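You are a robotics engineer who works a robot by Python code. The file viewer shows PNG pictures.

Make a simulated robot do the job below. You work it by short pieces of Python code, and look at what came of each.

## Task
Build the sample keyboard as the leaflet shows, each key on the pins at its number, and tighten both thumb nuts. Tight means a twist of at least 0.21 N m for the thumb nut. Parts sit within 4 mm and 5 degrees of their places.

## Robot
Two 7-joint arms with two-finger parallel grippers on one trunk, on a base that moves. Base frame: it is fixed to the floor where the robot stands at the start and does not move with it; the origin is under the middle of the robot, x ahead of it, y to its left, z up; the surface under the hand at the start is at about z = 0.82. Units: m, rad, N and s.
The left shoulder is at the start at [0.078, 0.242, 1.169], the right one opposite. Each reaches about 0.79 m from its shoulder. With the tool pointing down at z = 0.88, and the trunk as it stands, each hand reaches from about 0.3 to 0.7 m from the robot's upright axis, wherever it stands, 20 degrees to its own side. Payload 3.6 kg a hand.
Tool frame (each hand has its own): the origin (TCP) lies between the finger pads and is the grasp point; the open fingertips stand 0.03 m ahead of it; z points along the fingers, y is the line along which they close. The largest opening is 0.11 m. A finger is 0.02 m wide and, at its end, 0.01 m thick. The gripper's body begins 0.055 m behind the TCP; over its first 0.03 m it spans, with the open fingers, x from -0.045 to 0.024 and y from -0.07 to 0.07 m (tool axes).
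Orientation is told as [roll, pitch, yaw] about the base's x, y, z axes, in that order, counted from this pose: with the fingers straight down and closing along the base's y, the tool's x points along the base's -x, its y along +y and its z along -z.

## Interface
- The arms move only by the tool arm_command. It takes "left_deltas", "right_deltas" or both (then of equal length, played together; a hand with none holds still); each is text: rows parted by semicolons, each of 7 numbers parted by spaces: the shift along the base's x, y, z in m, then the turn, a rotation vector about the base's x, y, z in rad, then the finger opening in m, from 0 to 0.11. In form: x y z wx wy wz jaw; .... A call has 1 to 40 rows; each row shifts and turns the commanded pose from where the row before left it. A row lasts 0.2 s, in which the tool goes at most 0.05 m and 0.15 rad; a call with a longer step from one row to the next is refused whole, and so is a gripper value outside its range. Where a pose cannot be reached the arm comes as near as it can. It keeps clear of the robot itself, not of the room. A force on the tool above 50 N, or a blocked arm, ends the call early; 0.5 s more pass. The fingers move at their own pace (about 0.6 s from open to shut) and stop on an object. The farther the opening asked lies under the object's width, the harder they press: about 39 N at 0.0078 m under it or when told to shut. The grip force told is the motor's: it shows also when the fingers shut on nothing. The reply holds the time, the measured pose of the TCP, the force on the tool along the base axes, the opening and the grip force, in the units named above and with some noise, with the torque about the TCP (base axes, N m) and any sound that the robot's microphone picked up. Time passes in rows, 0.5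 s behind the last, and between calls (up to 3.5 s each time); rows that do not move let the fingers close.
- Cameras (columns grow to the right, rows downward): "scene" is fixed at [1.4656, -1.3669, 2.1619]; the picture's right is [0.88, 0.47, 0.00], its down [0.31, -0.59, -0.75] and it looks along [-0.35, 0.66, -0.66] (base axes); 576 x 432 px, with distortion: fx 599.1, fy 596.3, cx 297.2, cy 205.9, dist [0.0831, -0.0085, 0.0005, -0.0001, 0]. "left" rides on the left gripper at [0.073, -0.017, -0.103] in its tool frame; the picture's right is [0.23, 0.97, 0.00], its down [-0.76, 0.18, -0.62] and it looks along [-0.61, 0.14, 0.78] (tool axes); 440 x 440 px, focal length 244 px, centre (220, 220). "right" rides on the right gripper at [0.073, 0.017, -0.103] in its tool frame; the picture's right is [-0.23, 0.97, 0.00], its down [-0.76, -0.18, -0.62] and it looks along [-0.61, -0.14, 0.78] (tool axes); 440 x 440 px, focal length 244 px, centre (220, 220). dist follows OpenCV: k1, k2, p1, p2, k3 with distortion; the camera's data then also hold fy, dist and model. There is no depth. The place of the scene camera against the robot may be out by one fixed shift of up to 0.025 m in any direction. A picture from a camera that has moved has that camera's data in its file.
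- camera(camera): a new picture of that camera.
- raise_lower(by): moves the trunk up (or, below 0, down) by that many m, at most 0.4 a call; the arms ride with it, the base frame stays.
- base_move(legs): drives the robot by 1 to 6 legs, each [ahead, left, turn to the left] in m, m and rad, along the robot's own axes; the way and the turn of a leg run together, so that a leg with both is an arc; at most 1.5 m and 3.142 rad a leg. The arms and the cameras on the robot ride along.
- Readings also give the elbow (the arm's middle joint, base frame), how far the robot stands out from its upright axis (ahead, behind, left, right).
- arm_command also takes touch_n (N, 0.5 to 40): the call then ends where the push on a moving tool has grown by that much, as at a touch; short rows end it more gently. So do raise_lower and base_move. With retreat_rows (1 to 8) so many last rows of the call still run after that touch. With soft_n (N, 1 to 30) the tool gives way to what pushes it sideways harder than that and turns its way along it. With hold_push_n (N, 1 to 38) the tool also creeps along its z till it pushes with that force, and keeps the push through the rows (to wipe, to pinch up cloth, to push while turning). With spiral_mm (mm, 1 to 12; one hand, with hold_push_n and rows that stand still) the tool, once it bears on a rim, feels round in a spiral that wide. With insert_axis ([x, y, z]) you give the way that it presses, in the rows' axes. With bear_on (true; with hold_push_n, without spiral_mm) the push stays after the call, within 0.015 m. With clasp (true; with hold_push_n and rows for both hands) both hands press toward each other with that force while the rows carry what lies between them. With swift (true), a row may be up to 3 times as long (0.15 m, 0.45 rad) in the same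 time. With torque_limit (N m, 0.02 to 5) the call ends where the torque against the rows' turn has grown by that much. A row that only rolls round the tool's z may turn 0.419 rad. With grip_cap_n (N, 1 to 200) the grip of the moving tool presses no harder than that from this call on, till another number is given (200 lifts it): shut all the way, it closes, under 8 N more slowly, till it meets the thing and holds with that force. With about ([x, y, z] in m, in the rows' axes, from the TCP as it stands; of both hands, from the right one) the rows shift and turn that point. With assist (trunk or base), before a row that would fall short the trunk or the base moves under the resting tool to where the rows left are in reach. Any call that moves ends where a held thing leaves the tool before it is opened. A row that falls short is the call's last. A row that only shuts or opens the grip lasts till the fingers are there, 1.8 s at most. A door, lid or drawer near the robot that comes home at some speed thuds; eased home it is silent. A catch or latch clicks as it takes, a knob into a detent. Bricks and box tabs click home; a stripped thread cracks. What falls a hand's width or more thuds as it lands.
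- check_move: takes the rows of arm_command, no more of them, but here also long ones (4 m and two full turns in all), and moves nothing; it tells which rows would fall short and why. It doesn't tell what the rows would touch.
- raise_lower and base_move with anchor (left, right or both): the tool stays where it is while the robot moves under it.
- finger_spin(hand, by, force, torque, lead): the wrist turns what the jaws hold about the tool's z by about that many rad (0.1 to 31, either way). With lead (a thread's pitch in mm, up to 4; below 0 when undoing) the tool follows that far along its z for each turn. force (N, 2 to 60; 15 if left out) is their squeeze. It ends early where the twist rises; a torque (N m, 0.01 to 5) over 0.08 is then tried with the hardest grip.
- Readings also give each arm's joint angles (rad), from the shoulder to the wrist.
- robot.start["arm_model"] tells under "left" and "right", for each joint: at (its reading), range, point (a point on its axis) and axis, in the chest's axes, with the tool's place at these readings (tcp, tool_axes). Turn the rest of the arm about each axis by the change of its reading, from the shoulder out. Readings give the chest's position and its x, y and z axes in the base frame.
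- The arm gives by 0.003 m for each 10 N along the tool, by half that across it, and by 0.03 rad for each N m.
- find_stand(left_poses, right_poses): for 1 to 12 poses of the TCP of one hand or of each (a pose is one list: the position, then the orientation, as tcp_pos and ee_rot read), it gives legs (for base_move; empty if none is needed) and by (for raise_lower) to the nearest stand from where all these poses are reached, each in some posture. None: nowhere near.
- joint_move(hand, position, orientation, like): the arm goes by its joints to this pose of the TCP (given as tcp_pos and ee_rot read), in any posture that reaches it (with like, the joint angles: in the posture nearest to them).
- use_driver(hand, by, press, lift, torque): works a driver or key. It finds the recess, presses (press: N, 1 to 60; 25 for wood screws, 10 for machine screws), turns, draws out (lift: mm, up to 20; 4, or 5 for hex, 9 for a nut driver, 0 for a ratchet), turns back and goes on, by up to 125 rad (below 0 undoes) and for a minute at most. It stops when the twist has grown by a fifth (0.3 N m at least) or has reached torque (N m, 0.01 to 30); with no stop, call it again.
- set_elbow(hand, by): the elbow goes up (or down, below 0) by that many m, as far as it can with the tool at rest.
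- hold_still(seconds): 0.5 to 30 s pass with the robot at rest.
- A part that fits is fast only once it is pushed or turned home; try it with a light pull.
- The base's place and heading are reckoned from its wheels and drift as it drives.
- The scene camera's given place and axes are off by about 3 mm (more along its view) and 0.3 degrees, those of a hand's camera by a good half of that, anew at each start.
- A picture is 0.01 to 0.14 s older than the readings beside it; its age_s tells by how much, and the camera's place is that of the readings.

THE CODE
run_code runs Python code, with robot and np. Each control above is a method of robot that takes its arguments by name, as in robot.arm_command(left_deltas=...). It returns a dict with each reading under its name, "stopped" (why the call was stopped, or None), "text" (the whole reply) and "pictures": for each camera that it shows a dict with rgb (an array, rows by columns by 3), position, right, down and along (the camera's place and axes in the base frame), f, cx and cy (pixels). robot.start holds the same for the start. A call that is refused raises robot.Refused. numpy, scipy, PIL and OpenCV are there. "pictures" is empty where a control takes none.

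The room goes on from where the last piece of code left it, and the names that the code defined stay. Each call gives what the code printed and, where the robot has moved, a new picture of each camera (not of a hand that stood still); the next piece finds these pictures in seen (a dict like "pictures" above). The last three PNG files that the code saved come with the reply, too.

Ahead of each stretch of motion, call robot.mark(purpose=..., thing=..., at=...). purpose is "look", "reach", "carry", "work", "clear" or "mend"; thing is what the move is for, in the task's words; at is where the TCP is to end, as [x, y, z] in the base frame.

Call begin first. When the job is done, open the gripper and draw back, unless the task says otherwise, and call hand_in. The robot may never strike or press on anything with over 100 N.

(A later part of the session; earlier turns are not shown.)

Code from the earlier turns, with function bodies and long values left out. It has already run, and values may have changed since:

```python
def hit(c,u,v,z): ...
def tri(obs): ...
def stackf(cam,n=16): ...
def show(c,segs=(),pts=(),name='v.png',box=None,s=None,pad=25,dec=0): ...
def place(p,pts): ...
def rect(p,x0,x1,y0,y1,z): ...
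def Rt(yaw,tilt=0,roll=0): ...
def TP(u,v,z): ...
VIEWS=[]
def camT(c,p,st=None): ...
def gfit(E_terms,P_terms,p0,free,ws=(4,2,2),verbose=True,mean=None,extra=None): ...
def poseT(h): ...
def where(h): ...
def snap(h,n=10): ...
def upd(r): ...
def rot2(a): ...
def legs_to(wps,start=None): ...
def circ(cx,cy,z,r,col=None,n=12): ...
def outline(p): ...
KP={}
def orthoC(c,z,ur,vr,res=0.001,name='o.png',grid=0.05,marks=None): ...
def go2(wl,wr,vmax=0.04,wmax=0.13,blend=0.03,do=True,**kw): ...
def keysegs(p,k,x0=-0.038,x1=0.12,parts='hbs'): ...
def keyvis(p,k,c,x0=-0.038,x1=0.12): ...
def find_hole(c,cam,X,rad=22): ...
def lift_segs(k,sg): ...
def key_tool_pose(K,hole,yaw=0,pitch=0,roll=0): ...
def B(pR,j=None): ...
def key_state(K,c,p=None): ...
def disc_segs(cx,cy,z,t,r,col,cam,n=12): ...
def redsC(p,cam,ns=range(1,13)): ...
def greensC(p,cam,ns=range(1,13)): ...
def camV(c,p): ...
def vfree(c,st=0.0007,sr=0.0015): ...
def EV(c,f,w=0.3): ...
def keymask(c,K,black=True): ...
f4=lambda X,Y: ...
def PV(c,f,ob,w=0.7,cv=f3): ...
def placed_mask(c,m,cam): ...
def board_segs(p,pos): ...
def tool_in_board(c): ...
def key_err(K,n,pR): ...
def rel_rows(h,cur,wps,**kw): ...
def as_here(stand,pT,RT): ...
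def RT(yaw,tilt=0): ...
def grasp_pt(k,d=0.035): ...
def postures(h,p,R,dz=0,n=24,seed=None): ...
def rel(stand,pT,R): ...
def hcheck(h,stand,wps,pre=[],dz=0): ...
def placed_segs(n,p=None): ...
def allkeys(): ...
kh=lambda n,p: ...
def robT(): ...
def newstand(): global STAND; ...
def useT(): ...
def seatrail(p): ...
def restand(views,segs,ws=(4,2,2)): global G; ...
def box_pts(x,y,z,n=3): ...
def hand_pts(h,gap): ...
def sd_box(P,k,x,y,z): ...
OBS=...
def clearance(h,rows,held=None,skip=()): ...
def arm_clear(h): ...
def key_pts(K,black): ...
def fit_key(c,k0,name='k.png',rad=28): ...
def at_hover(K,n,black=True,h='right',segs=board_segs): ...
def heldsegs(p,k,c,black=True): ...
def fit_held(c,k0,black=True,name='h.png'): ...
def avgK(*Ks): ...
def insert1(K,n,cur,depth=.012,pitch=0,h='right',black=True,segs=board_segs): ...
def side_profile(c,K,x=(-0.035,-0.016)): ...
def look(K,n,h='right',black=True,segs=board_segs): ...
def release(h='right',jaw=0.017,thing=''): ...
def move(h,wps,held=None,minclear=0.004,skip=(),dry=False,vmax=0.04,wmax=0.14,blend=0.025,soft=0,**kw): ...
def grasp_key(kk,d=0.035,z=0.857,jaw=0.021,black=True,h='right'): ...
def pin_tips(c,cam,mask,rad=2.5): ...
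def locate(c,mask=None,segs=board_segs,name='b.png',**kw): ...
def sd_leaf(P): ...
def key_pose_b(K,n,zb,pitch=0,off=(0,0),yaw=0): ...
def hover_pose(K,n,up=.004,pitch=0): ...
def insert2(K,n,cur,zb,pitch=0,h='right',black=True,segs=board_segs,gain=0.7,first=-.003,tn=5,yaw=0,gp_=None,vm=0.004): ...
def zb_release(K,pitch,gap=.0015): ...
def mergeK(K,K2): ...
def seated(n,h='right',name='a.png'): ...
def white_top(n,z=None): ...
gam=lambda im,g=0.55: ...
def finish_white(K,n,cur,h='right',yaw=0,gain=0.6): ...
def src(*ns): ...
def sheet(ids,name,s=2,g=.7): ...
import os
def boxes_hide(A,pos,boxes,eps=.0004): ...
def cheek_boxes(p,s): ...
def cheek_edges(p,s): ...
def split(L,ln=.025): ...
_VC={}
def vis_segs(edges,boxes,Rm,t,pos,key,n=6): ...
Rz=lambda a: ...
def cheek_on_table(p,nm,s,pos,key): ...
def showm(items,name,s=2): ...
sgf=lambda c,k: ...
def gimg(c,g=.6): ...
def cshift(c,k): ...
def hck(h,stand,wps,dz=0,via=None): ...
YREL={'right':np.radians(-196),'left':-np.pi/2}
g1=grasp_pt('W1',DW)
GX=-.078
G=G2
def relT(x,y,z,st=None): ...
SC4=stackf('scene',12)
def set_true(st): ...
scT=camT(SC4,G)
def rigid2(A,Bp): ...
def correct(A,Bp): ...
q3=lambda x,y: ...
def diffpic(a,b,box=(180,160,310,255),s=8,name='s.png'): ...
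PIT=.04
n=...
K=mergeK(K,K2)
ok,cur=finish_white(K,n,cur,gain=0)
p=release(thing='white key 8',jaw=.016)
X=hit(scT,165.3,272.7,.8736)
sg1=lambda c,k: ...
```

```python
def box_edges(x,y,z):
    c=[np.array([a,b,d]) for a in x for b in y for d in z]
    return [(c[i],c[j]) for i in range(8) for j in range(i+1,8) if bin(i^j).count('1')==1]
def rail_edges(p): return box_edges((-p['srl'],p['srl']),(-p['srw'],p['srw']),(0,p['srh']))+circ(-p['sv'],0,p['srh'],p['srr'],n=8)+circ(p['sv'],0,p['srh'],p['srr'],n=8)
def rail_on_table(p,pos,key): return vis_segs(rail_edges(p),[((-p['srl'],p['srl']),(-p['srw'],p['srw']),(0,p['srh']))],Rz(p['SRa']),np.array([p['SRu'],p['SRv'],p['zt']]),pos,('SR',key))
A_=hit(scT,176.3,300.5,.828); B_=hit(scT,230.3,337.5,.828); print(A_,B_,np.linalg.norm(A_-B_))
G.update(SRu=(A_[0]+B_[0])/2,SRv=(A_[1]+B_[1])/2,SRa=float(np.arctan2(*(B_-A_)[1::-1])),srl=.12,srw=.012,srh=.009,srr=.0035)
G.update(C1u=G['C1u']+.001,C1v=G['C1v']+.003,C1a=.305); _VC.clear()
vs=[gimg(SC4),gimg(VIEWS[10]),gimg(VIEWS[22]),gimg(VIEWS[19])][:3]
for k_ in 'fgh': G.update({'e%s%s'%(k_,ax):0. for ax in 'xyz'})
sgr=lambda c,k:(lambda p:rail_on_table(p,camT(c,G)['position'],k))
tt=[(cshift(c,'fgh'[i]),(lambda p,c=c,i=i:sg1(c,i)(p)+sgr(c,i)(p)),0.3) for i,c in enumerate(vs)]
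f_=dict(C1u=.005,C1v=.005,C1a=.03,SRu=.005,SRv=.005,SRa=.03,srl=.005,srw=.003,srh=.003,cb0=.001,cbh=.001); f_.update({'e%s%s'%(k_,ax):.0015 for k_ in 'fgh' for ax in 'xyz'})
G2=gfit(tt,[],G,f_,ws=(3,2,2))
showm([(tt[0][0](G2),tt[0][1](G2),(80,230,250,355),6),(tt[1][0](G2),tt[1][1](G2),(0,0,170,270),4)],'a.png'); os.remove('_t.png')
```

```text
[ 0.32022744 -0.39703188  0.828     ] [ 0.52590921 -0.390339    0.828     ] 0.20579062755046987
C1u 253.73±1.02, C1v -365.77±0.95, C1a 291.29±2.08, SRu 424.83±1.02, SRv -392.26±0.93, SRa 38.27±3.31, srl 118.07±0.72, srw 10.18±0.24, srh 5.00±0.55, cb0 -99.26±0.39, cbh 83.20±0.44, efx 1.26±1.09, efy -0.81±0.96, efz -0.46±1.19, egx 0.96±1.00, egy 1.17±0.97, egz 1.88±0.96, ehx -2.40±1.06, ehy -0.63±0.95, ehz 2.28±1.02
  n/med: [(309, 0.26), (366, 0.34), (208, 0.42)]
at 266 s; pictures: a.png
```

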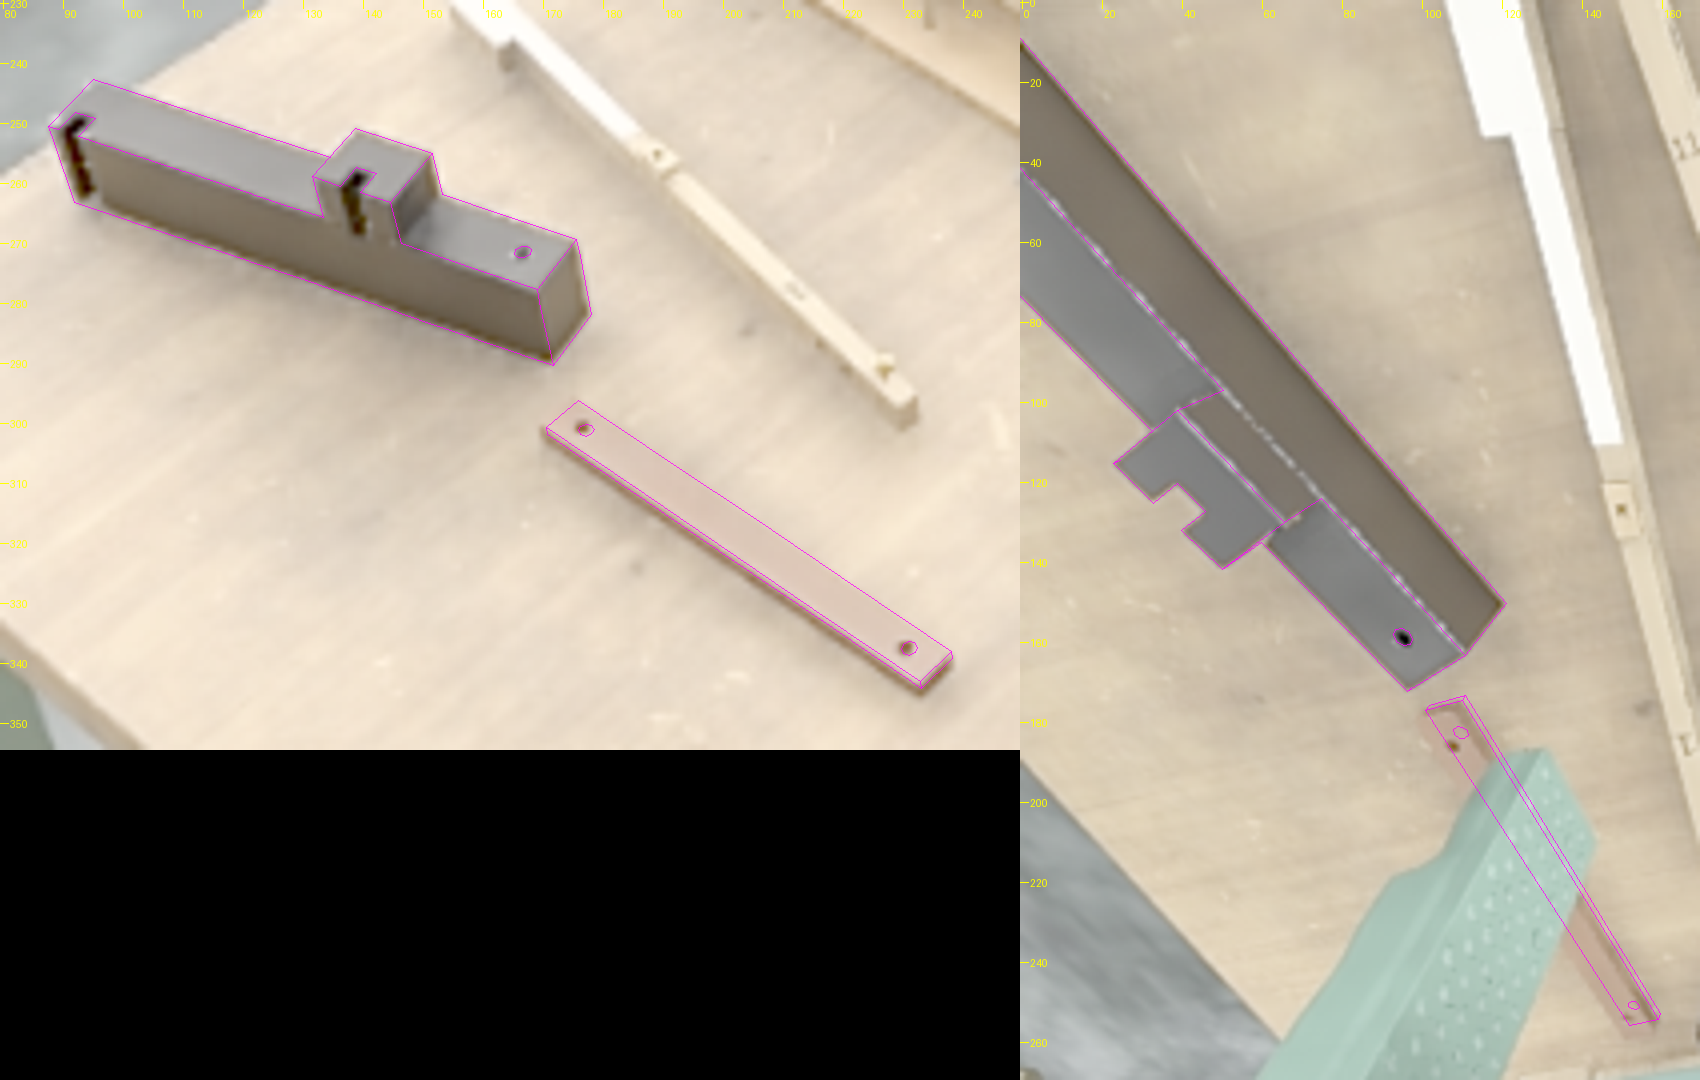

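```python
for k_ in('C1u','C1v','C1a','cb0','cbh'): G[k_]=G2[k_]
c10=camT(VIEWS[10],G); c22=camT(VIEWS[22],G)
hA=tri([(scT,176.3,300.5),(c10,107.5,186)]); hB=tri([(scT,230.3,337.5),(c10,151.3,254),(c22,205,165)]); print(hA,hB)
G.update(SRu=float(hA[0][0]+hB[0][0])/2,SRv=float(hA[0][1]+hB[0][1])/2,SRa=float(np.arctan2(*(hB[0]-hA[0])[1::-1])),srl=.117,srw=.0102,srh=.012)
gc1=place(dict(u=G['C1u'],v=G['C1v'],a=G['C1a']),[(GX,0,0)])[0]; gr=place(dict(u=G['SRu'],v=G['SRv'],a=G['SRa']),[(-.032,0,0)])[0]; print(gc1,gr)
YREL['right']=-robT()[2]
for st in [(-.22,-.12,0),(-.22,-.08,0),(-.22,-.10,.12),(-.22,-.05,-.1)]:
    print(st)
    print('  key1:',hck('right',st,[((g1[0],g1[1],.85),-.138,0),((g1[0],g1[1],.97),-.138,0),((.241,.075,.98),0,0),((.241,.075,.9),0,0)]))
    print('  C1  :',hck('right',st,[((gc1[0],gc1[1],.89),.29-np.pi,0),((gc1[0],gc1[1],1.03),.29-np.pi,0),((.2,.11,1.03),-np.pi,0),((.182,.102,.9),-np.pi,0)]))
    print('  rail:',hck('right',st,[((gr[0]+.01,gr[1],.9),.04,0),((gr[0]+.01,gr[1],.845),.04,0)]))
    print('  C2  :',hck('left',st,[((.2,-.13,1.03),-np.pi,0),((.182,-.102,.9),-np.pi,0)]))
```

```text
(array([ 0.32330284, -0.39909253,  0.83232047]), [array([-0., -0.]), array([0.1, 0. ])]) (array([ 0.5293605 , -0.39233824,  0.83082277]), [array([0.3, 0.5]), array([0.3, 0.4]), array([1. , 0.4])])
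[ 0.17901455 -0.38816613  0.        ] [ 0.39434885 -0.39676374  0.        ]
(-0.22, -0.12, 0)
  key1: 9 rows: row 9 (row 9: joint 2 at its end (1 is at the shoulder); short by 0.072 m and 0.0 rad; the last pose is in reach with the trunk moved by -0.2 m; with 
  C1  : 15 rows: row 14, 15 (row 14: joint 2 at its end (1 is at the shoulder); short by 0.043 m and 0.017 rad; no clear posture reaches the last pose from here; it do
  rail: 6 rows: row 6 (row 6: joint 7 at its end (1 is at the shoulder); short by 0.083 m and 0.105 rad; the last pose is in reach with the trunk moved by -0.1 m; wit
  C2  : ok
(-0.22, -0.08, 0)
  key1: 9 rows: row 9 (row 9: joint 2 at its end (1 is at the shoulder); short by 0.007 m and 0.0 rad; the last pose is in reach with the trunk moved by -0.1 m; with 
  C1  : ok
  rail: 6 rows: row 5, 6 (row 5: joint 7 at its end (1 is at the shoulder); short by 0.008 m and 0.017 rad; the last pose is in reach with the trunk moved by -0.15 m;
  C2  : ok
(-0.22, -0.1, 0.12)
  key1: ok
  C1  : ok
  rail: 6 rows: row 6 (row 6: joint 7 at its end (1 is at the shoulder); short by 0.065 m and 0.052 rad; another posture of the arm reaches the last pose; with assist
  C2  : ok
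(-0.22, -0.05, -0.1)
  key1: 9 rows: row 9 (row 9: joint 2 at its end (1 is at the shoulder); short by 0.018 m and 0.0 rad; the last pose is in reach with the trunk moved by -0.1 m; with 
  C1  : 15 rows: row 14, 15 (row 14: joint 2 at its end (1 is at the shoulder); short by 0.01 m and 0.0 rad; the last pose is in reach with the trunk moved by -0.05 m;
  rail: 6 rows: row 5, 6 (row 5: joint 7 at its end (1 is at the shoulder); short by 0.028 m and 0.07 rad; the last pose is in reach with the trunk moved by -0.2 m; w
  C2  : ok
at 266 s; pictures: scene
```

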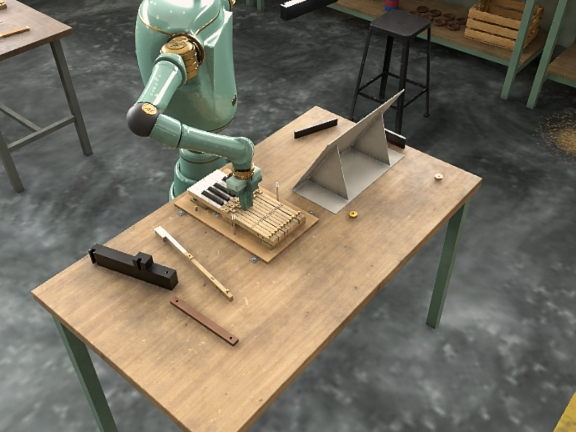

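```python
for st in [(-.215,-.07,.06),(-.215,-.05,.05),(-.215,-.08,.12),(-.215,-.04,.1)]:
    print(st)
    print('  key1:',hck('right',st,[((g1[0],g1[1],.85),-.138,0),((g1[0],g1[1],.97),-.138,0),((.251,.085,.98),0,0),((.251,.085,.9),0,0)])[:90])
    print('  C1  :',hck('right',st,[((gc1[0],gc1[1],.89),.29-np.pi,0),((gc1[0],gc1[1],1.03),.29-np.pi,0),((.2,.12,1.03),-np.pi,0),((.19,.11,.9),-np.pi,0)])[:90])
    for t_ in(0,.2,.4): print('  rail',t_,hck('right',st,[((gr[0]+.01,gr[1],.9),.14,t_),((gr[0]+.01,gr[1],.845),.14,t_)])[:90])
    print('  C2  :',hck('left',st,[((.2,-.14,1.03),-np.pi,0),((.19,-.112,.9),-np.pi,0)])[:90])
print(RT(0,.4)[:,2])
```

```text
(-0.215, -0.07, 0.06)
  key1: ok
  C1  : ok
  rail 0 6 rows: row 5, 6 (row 5: joint 7 at its end (1 is at the shoulder); short by 0.014 m and 0
  rail 0.2 6 rows: row 6 (row 6: joint 7 at its end (1 is at the shoulder); short by 0.043 m and 0.05
  rail 0.4 ok
  C2  : ok
(-0.215, -0.05, 0.05)
  key1: ok
  C1  : ok
  rail 0 6 rows: row 5, 6 (row 5: joint 7 at its end (1 is at the shoulder); short by 0.021 m and 0
  rail 0.2 6 rows: row 6 (row 6: joint 7 at its end (1 is at the shoulder); short by 0.063 m and 0.07
  rail 0.4 ok
  C2  : ok
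(-0.215, -0.08, 0.12)
  key1: ok
  C1  : ok
  rail 0 6 rows: row 5, 6 (row 5: joint 7 at its end (1 is at the shoulder); short by 0.004 m and 0
  rail 0.2 6 rows: row 6 (row 6: joint 7 at its end (1 is at the shoulder); short by 0.022 m and 0.03
  rail 0.4 ok
  C2  : ok
(-0.215, -0.04, 0.1)
  key1: ok
  C1  : ok
  rail 0 6 rows: row 5, 6 (row 5: joint 7 at its end (1 is at the shoulder); short by 0.02 m and 0.
  rail 0.2 6 rows: row 6 (row 6: joint 7 at its end (1 is at the shoulder); short by 0.062 m and 0.07
  rail 0.4 ok
  C2  : ok
[ 0.38941834  0.         -0.92106099]
at 266 s; pictures: scene
```

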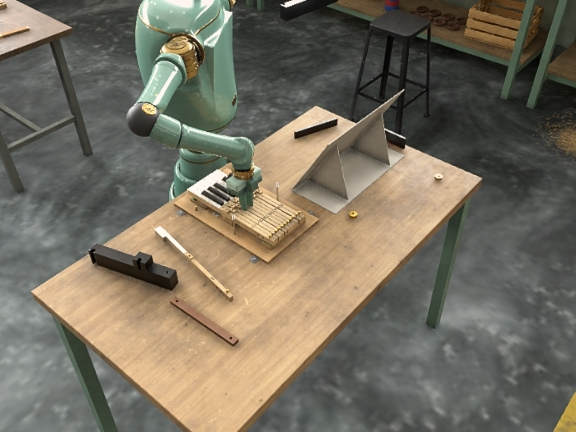

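```python
robot.mark(purpose='reach',thing='white key 1',at=TP(g1[0],g1[1],.8615).tolist())
OBS['C1']=(dict(u=G['C1u'],v=G['C1v'],a=G['C1a']),(-.259,.02),(-.018,.018),(.82,.875)); OBS['C1b']=(dict(u=G['C1u'],v=G['C1v'],a=G['C1a']),(-.1,-.055),(-.018,.018),(.82,.904))
r=move('right',[(TP(p[0],p[1],.96),Rt(0),.018),(TP(.255,.03,.995),Rt(.15),.026)],skip=('pins','keys'),blend=.015)
if r and not r['stopped']:
    G['ox7']+=0; lg=legs_to([(-.215,-.07,.06)],robT()+[0,.0015,0]); print(np.round(lg,3)); r=upd(robot.base_move(legs=lg)); print(r['stopped'],robT()); newstand()
    where('right'); ca=snap('right'); cb=snap('left')
    _VC.clear(); cam=camT(ca,G); show(cam,outline(G)+sg1(ca,'x')(G)+rect(KP['W1'],-.174,.205,-.006,.006,.839)+sgr(ca,'x')(G),name='a.png',box=(0,0,440,290),s=3)
    show(camT(cb,G),outline(G),name='b.png',box=(0,0,440,290),s=3)
```

```text
4 rows: every row is in reach
clear(mm,row): {'hand-studR': (47, 1)}
right t 267.4 pos [0.6278, -0.0836, 0.9926] rot [0.001, 0.004, -0.183] F [-0.8, -0.9, 0.0] T [-0.03, 0.0, 0.03] gap 0.0259 grip 0.1 stopped: None
    right joints allow a turn about the tool's z of: [5.585, -0.175] | stops so far: 1, the hardest at 63 N
elbow [ 0.1  -0.2   1.24] arm axis to leaflet 0.23 q [1.768, 1.585, -1.909, 2.093, -2.176, 1.637, -2.716]
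[[-0.05  -0.301 -0.491]]
None [-0.2215185  -0.07266033  0.0413957 ]
right T pos [ 134.9 -491.5  992.9] rpy [   1.7    4.6 -357.9]
view 97
view 98
at 270 s; pictures: scene, right, left, a.png, b.png
```

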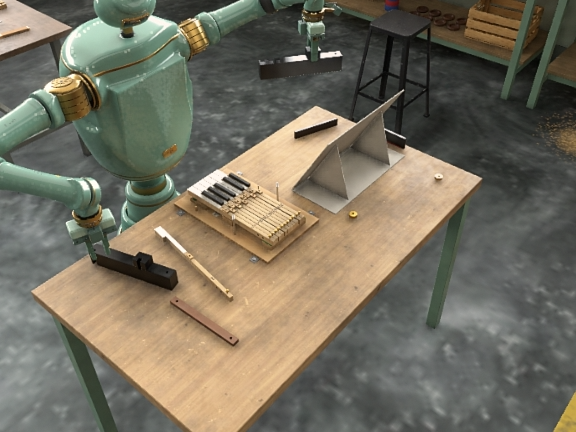

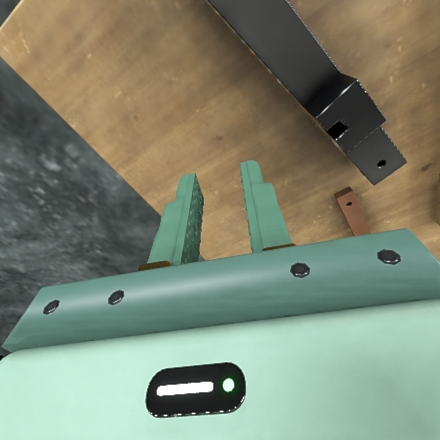

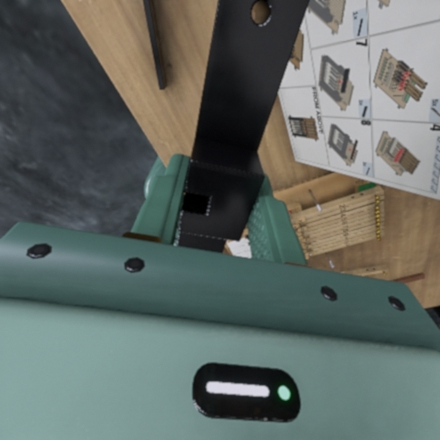

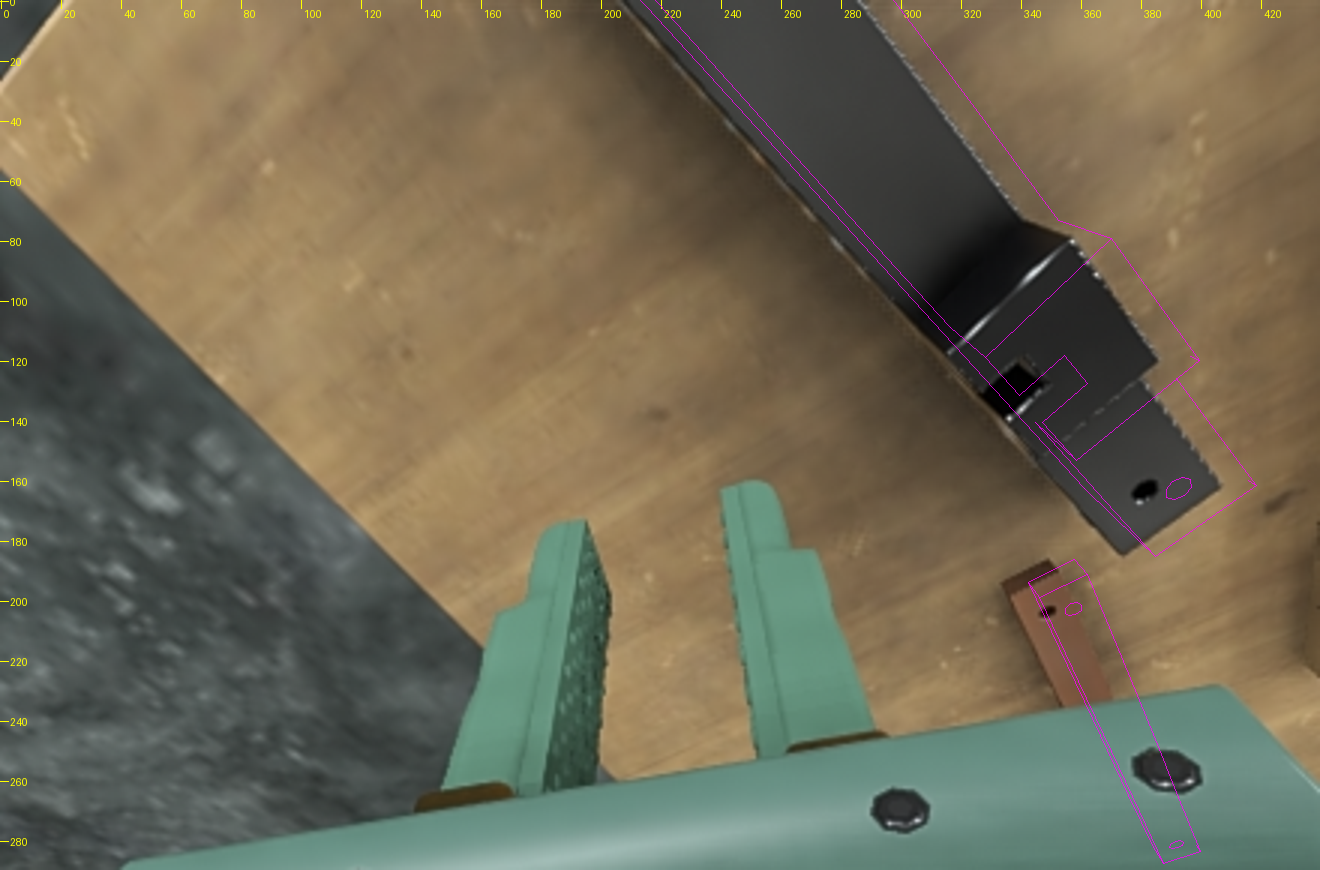

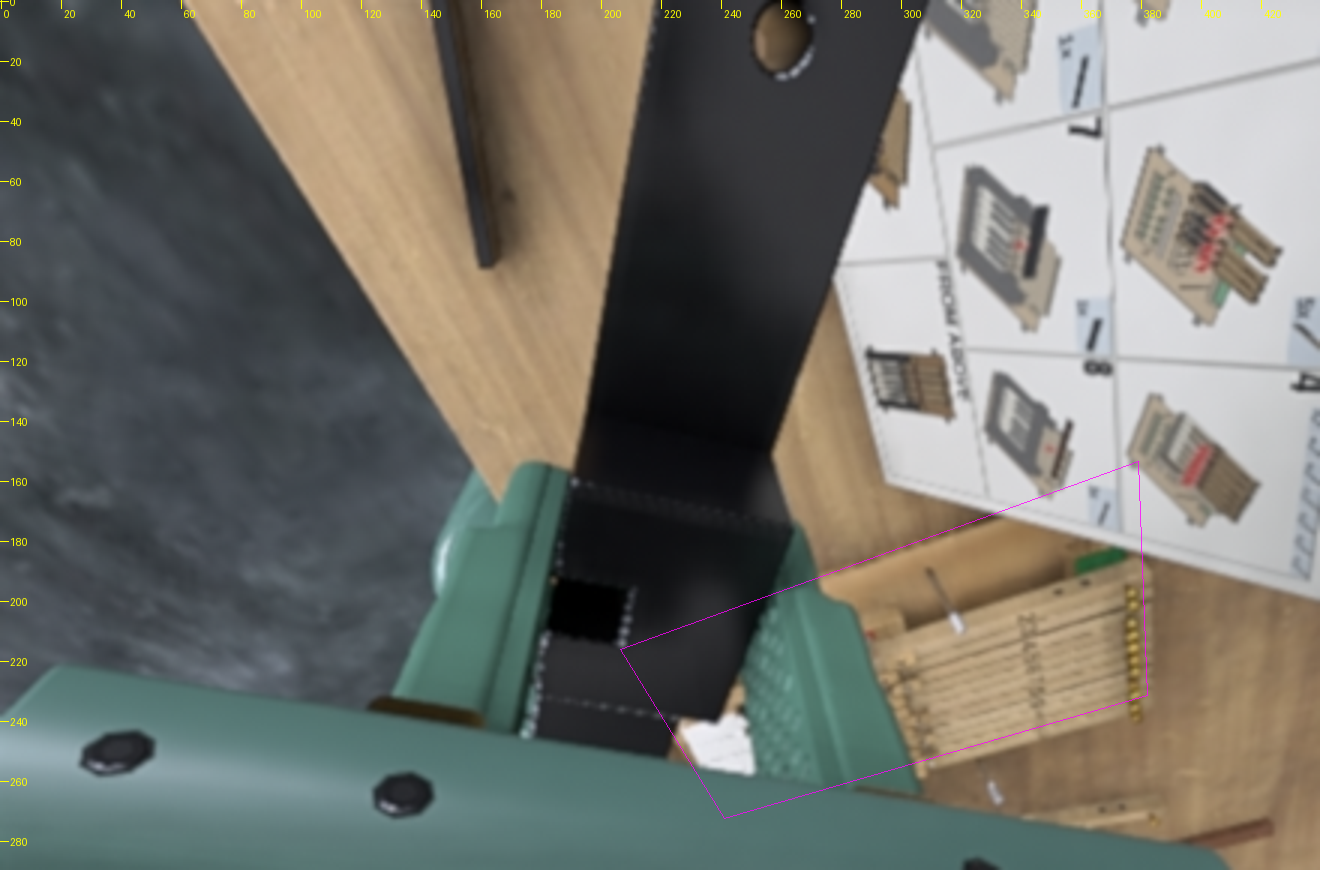

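```python
camb=camT(cb,G)
correct([hit(cam,381.2,163,.8736),hit(cam,348.3,203,.831),hit(camb,309.3,190,.831),hit(camb,319.3,209.3,.913),hit(camb,332.5,266,.913)],[(G['C1u'],G['C1v']),hA[0][:2],(.26,.1021),(.26,.1021),(.26,-.1021)])
k={**KP['W1'],'x0':-.021}; g1=place(k,[(.041,0,0)])[0]
r=move('right',[(TP(g1[0]-.01,g1[1]-.015,.965),Rt(k['a']),.028),(TP(g1[0],g1[1],.93),None,.028),(TP(g1[0],g1[1],.892),None,.028)],blend=.015)
if r: where('right'); c=snap('right'); kk=fit_key(c,k)
```

```text
robot [-0.2202 -0.0714  0.0538] resid [[-0.4, -2.2], [0.5, -2.1], [0.8, -1.4], [-1.2, 1.8], [0.4, 3.9]]
9 rows: every row is in reach
clear(mm,row): {'hand-C1': (38, 9), 'hand-C1b': (43, 4)}
right t 272.3 pos [0.5376, -0.3824, 0.8929] rot [0.004, 0.0, -0.478] F [-0.1, 0.4, -0.5] T [-0.01, 0.01, -0.04] gap 0.0268 grip 0.1 stopped: None
    right joints allow a turn about the tool's z of: [5.76, -0.698] | stops so far: 1, the hardest at 63 N
elbow [ 0.1  -0.48  1.2 ] arm axis to leaflet 0.469 q [1.485, 0.728, -1.861, 1.614, -2.128, 1.382, -2.403]
right T pos [ 271.2 -272.   893. ] rpy [   1.5    1.7 -135.8]
view 99
k_u 232.60±0.18, k_v -268.00±0.13, k_a -145.47±1.38, dz -0.93±0.79
  n/med: [(132, 0.07)]
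key moved by [ 0.8 -2.6] -0.007
at 272 s; pictures: scene, right, k.png
```

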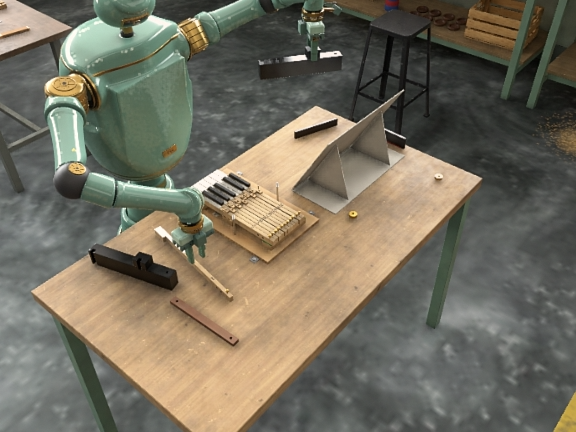

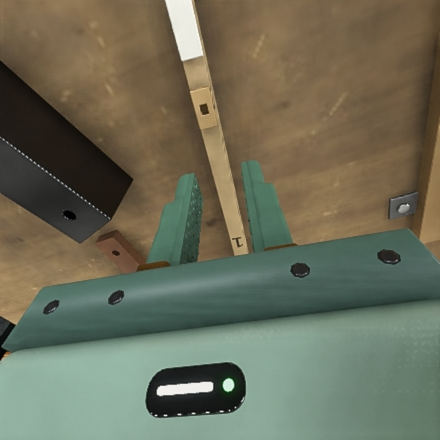

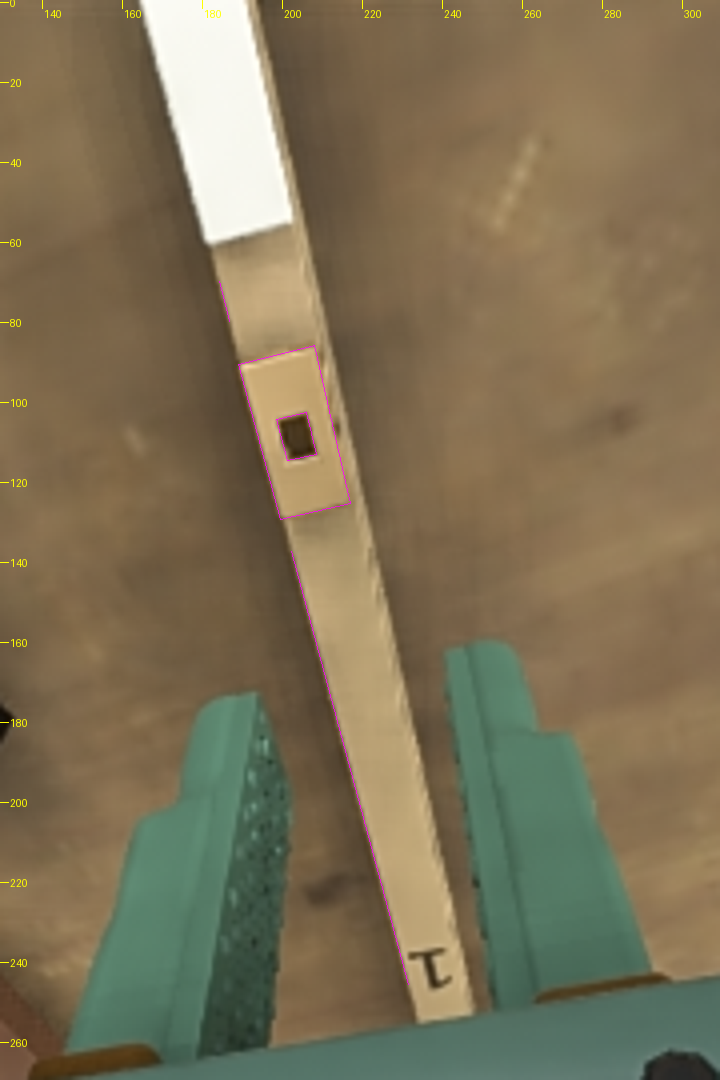

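```python
K=grasp_key(kk,d=.041,z=.8615,jaw=.021,black=False); print(K)
if K:
    st=robT(); set_true((st[0]-.0003,st[1]+.0024,st[2]))
    n=1; hv=hover_pose(K,n,up=.013,pitch=PIT)
    robot.mark(purpose='carry',thing='white key 1',at=TP(hv[0][0],hv[0][1],.907).tolist())
    pg,_=poseT('right')
    r=move('right',[(TP(pg[0],pg[1],.93),None,0),(TP(.26,-.19,.985),Rt(-.08),0),(TP(hv[0][0],hv[0][1]-.02,.985),B(hv)[1],0),(TP(*hv[0][:2],.972),B(hv)[1],0),B(hv,0)],held=key_pts(K,False),soft=.012,blend=.015,skip=('pins','keys'))
    if r: cur,K2=at_hover(K,n,False)
```

```text
right t 274.0 pos [0.5386, -0.3845, 0.8633] rot [-0.001, 0.0, -0.489] F [-0.7, -0.6, -0.4] T [0.0, -0.02, 0.02] gap 0.0212 grip 0.1 stopped: None
    right joints allow a turn about the tool's z of: [5.76, -0.698] | stops so far: 1, the hardest at 63 N
right T pos [ 273.  -272.8  862.3] rpy [  -0.2    4.6 -144.4]
right t 274.6 pos [0.5384, -0.3847, 0.863] rot [0.0, 0.001, -0.488] F [0.7, 0.7, 0.3] T [-0.05, 0.04, 0.02] gap 0.0111 grip 38.8 stopped: None
    right joints allow a turn about the tool's z of: [5.76, -0.698] | stops so far: 1, the hardest at 63 N
view 100
h_x 41.03±0.11, h_y -0.28±0.07, h_z 18.82±0.35, h_a -0.13±1.81, h_e 0.01±0.09
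  n/med: [(123, 0.08)]
{'x': 0.04102603842200189, 'y': -0.0002781351873485783, 'z': 0.018816934649783224, 'r': 0, 'p': np.float64(-0.004750560579223961), 'a': -0.00012524879487629652, 'e': 9.721052986708216e-06}
16 rows: every row is in reach
clear(mm,row): {'hand-C1': (44, 1), 'hand-studL': (10, 16), 'hand-studR': (40, 7), 'held-studL': (18, 13), 'held-studR': (27, 7)}
right t 278.8 pos [0.6272, -0.0466, 0.9417] rot [-0.004, -0.046, -0.349] F [0.2, -0.8, -0.6] T [-0.02, -0.01, 0.03] gap 0.0111 grip 38.3 stopped: None
    right joints allow a turn about the tool's z of: [5.585, -0.698] | stops so far: 1, the hardest at 63 N
elbow [ 0.13 -0.19  1.2 ] arm axis to leaflet 0.198 q [1.52, -0.234, -1.81, 1.004, -2.087, 1.567, -2.276]
right T pos [242.3  75.8 941.5] rpy [ -3.5 -42.5  -6.6]
view 101
h_x 40.82±0.12, h_y -0.35±0.09, h_z 19.29±0.37, h_a 1.44±2.32, h_e -0.17±0.13
  n/med: [(113, 0.42)]
tips [3, 4, 5, 6, 7, 8, 9, 10, 11]
V101tx 0.63±0.34, V101ty 0.66±0.38, V101tz 0.12±0.27, V101rx -0.70±1.70, V101ry -0.14±1.96, V101rz -0.12±1.41
  n/med: [(31, 0.08), (18, 0.08)]
slot bottom off pin [4.53 0.91] z 896.3 | front off [4.66 1.95] z 889.2 | rpy [ -4.2 -47.4  -6.8]
at 279 s; pictures: scene, right, a.png, h.png, b.png
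```

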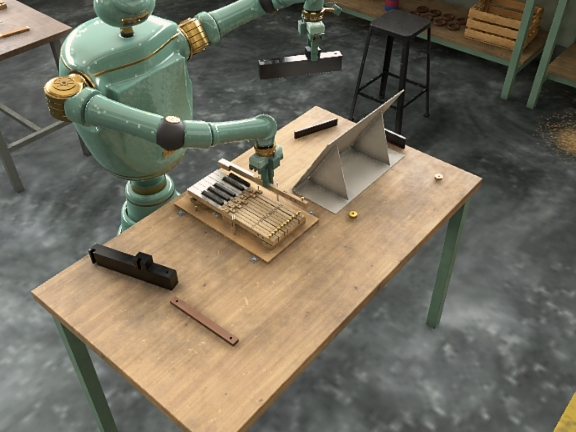

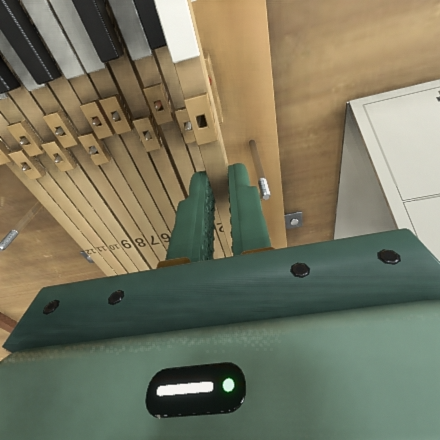

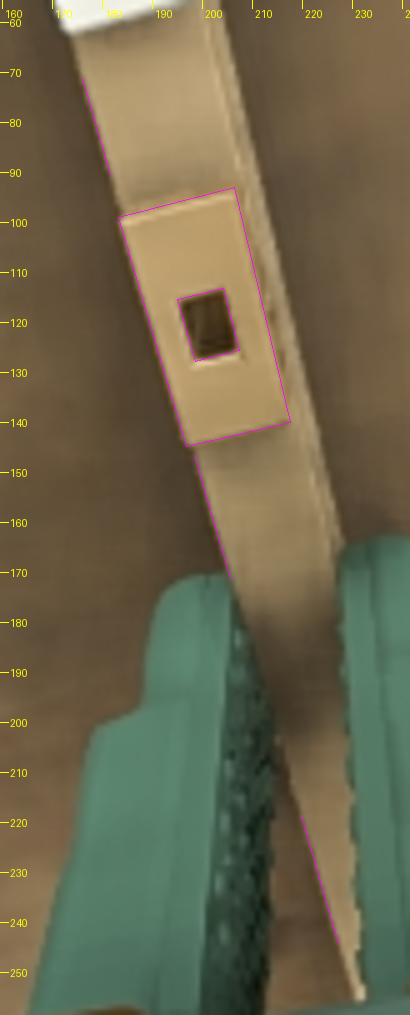

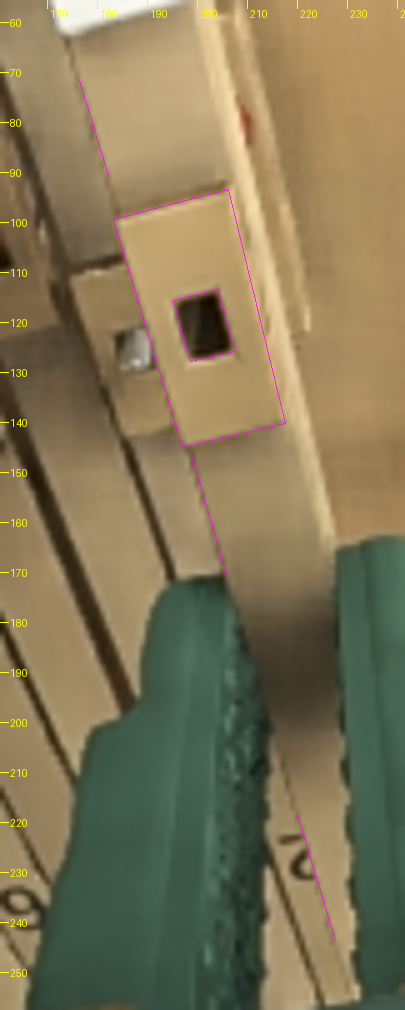

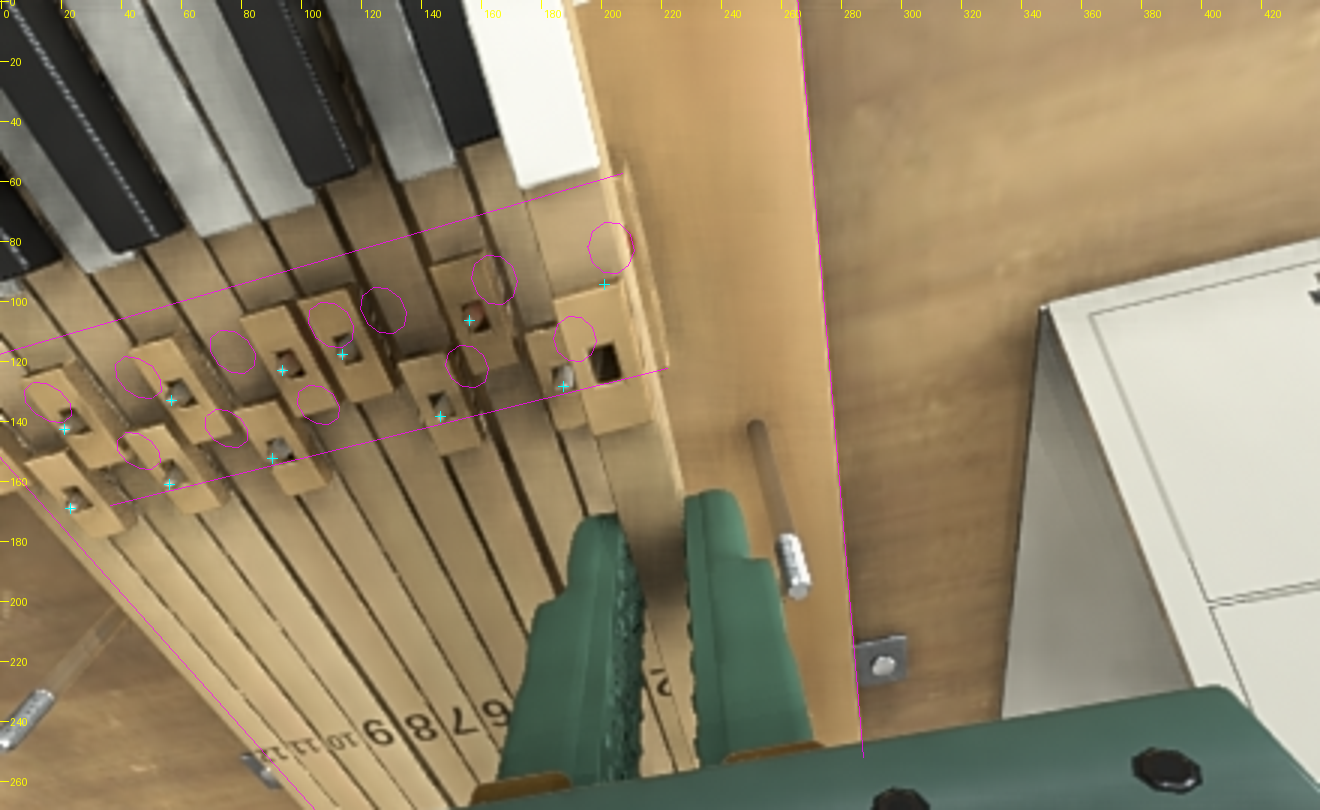

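```python
K=mergeK(K,K2); s0=stackf('scene',12)
r,cur=insert2(K,n,cur,.8878,PIT,black=False,gain=.5,gp_=.85,first=-.0005,tn=4)
```

```text
right t 280.0 pos [0.6229, -0.0477, 0.9356] rot [0.003, -0.036, -0.339] F [1.1, 0.0, -0.9] T [-0.03, 0.06, 0.02] gap 0.0111 grip 38.9 stopped: None
    right joints allow a turn about the tool's z of: [5.585, -0.698] | stops so far: 1, the hardest at 63 N
view 102
tips [3, 4, 5, 6, 7, 8, 9, 10, 11]
V102tx -0.43±0.33, V102ty 1.56±0.36, V102tz -1.21±0.26, V102rx -0.38±1.68, V102ry -0.00±1.96, V102rz -0.82±1.41
  n/med: [(34, 0.1), (18, 0.12)]
slot bottom off pin [-0.01 -1.64] z 888.8 | front off [ 0.13 -2.33] z 882.8 | rpy [  1.9 -39.6   4.5]
force in frame axes [ 1.   0.4 -0.9] torque [-0.05  0.05  0.02] fingertip z 903.8
at 280 s; pictures: scene, right, b.png, h.png
```

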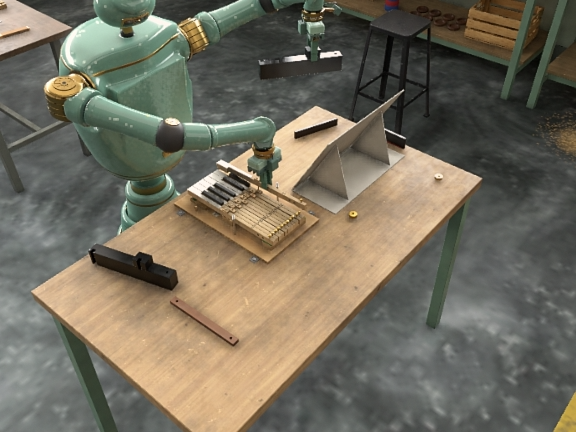

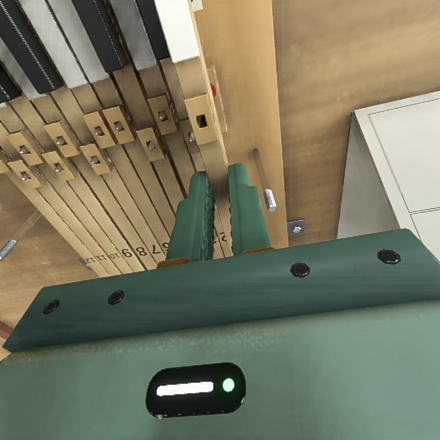

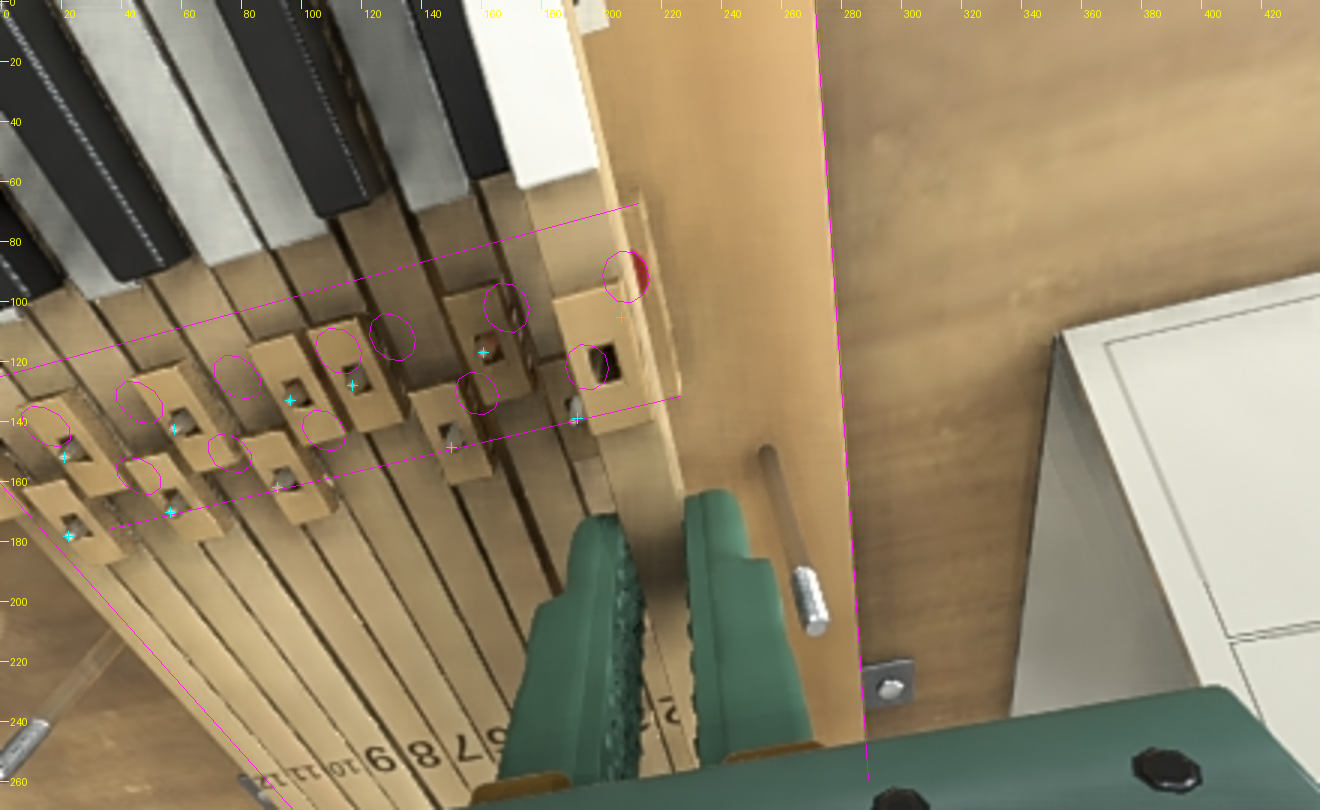

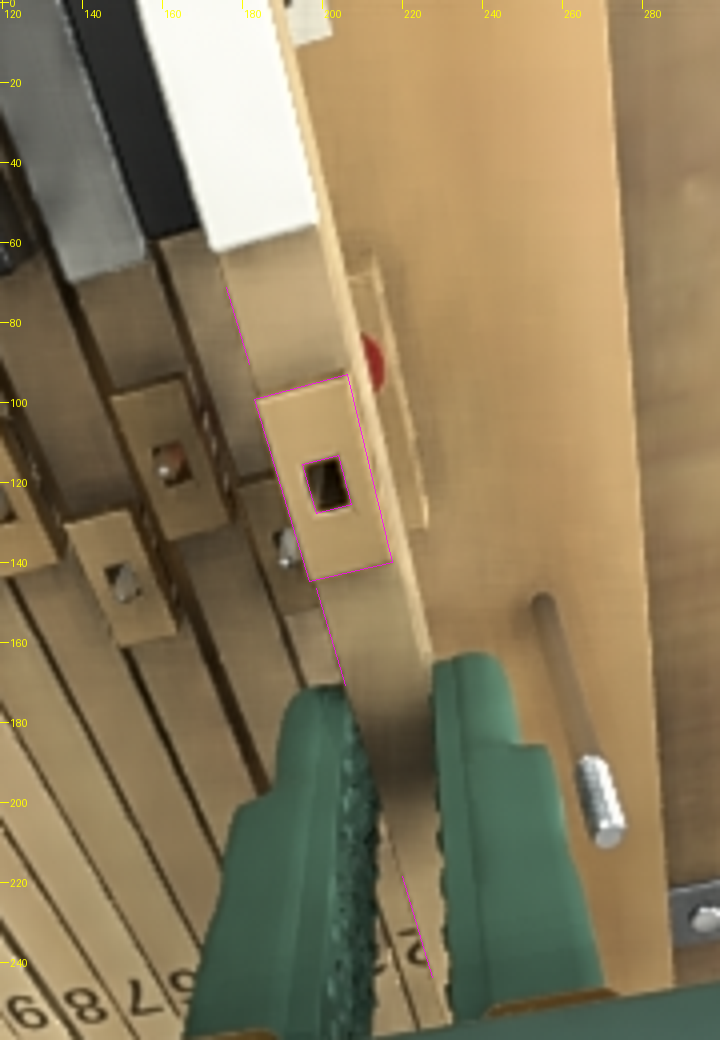

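```python
r,cur=insert2(K,n,cur,.8868,PIT,black=False,gain=.3,gp_=.4,first=0,tn=4,vm=.002)
```

```text
right t 280.9 pos [0.6226, -0.048, 0.9333] rot [0.005, -0.036, -0.339] F [0.0, -0.1, -0.7] T [0.0, 0.01, 0.01] gap 0.0111 grip 39.4 stopped: None
    right joints allow a turn about the tool's z of: [5.585, -0.698] | stops so far: 1, the hardest at 63 N
view 103
tips [3, 4, 5, 6, 7, 8, 9, 10, 11]
V103tx 1.46±0.33, V103ty 0.50±0.36, V103tz -0.65±0.25, V103rx -0.55±1.66, V103ry -0.13±1.96, V103rz -1.17±1.41
  n/med: [(31, 0.09), (18, 0.09)]
slot bottom off pin [ 0.04 -1.69] z 886.6 | front off [ 0.18 -2.34] z 880.5 | rpy [  2.  -40.3   4.4]
force in frame axes [ 0.  -0.1 -0.7] torque [-0.    0.01  0.01] fingertip z 901.6
at 281 s; pictures: scene, b.png, h.png
```

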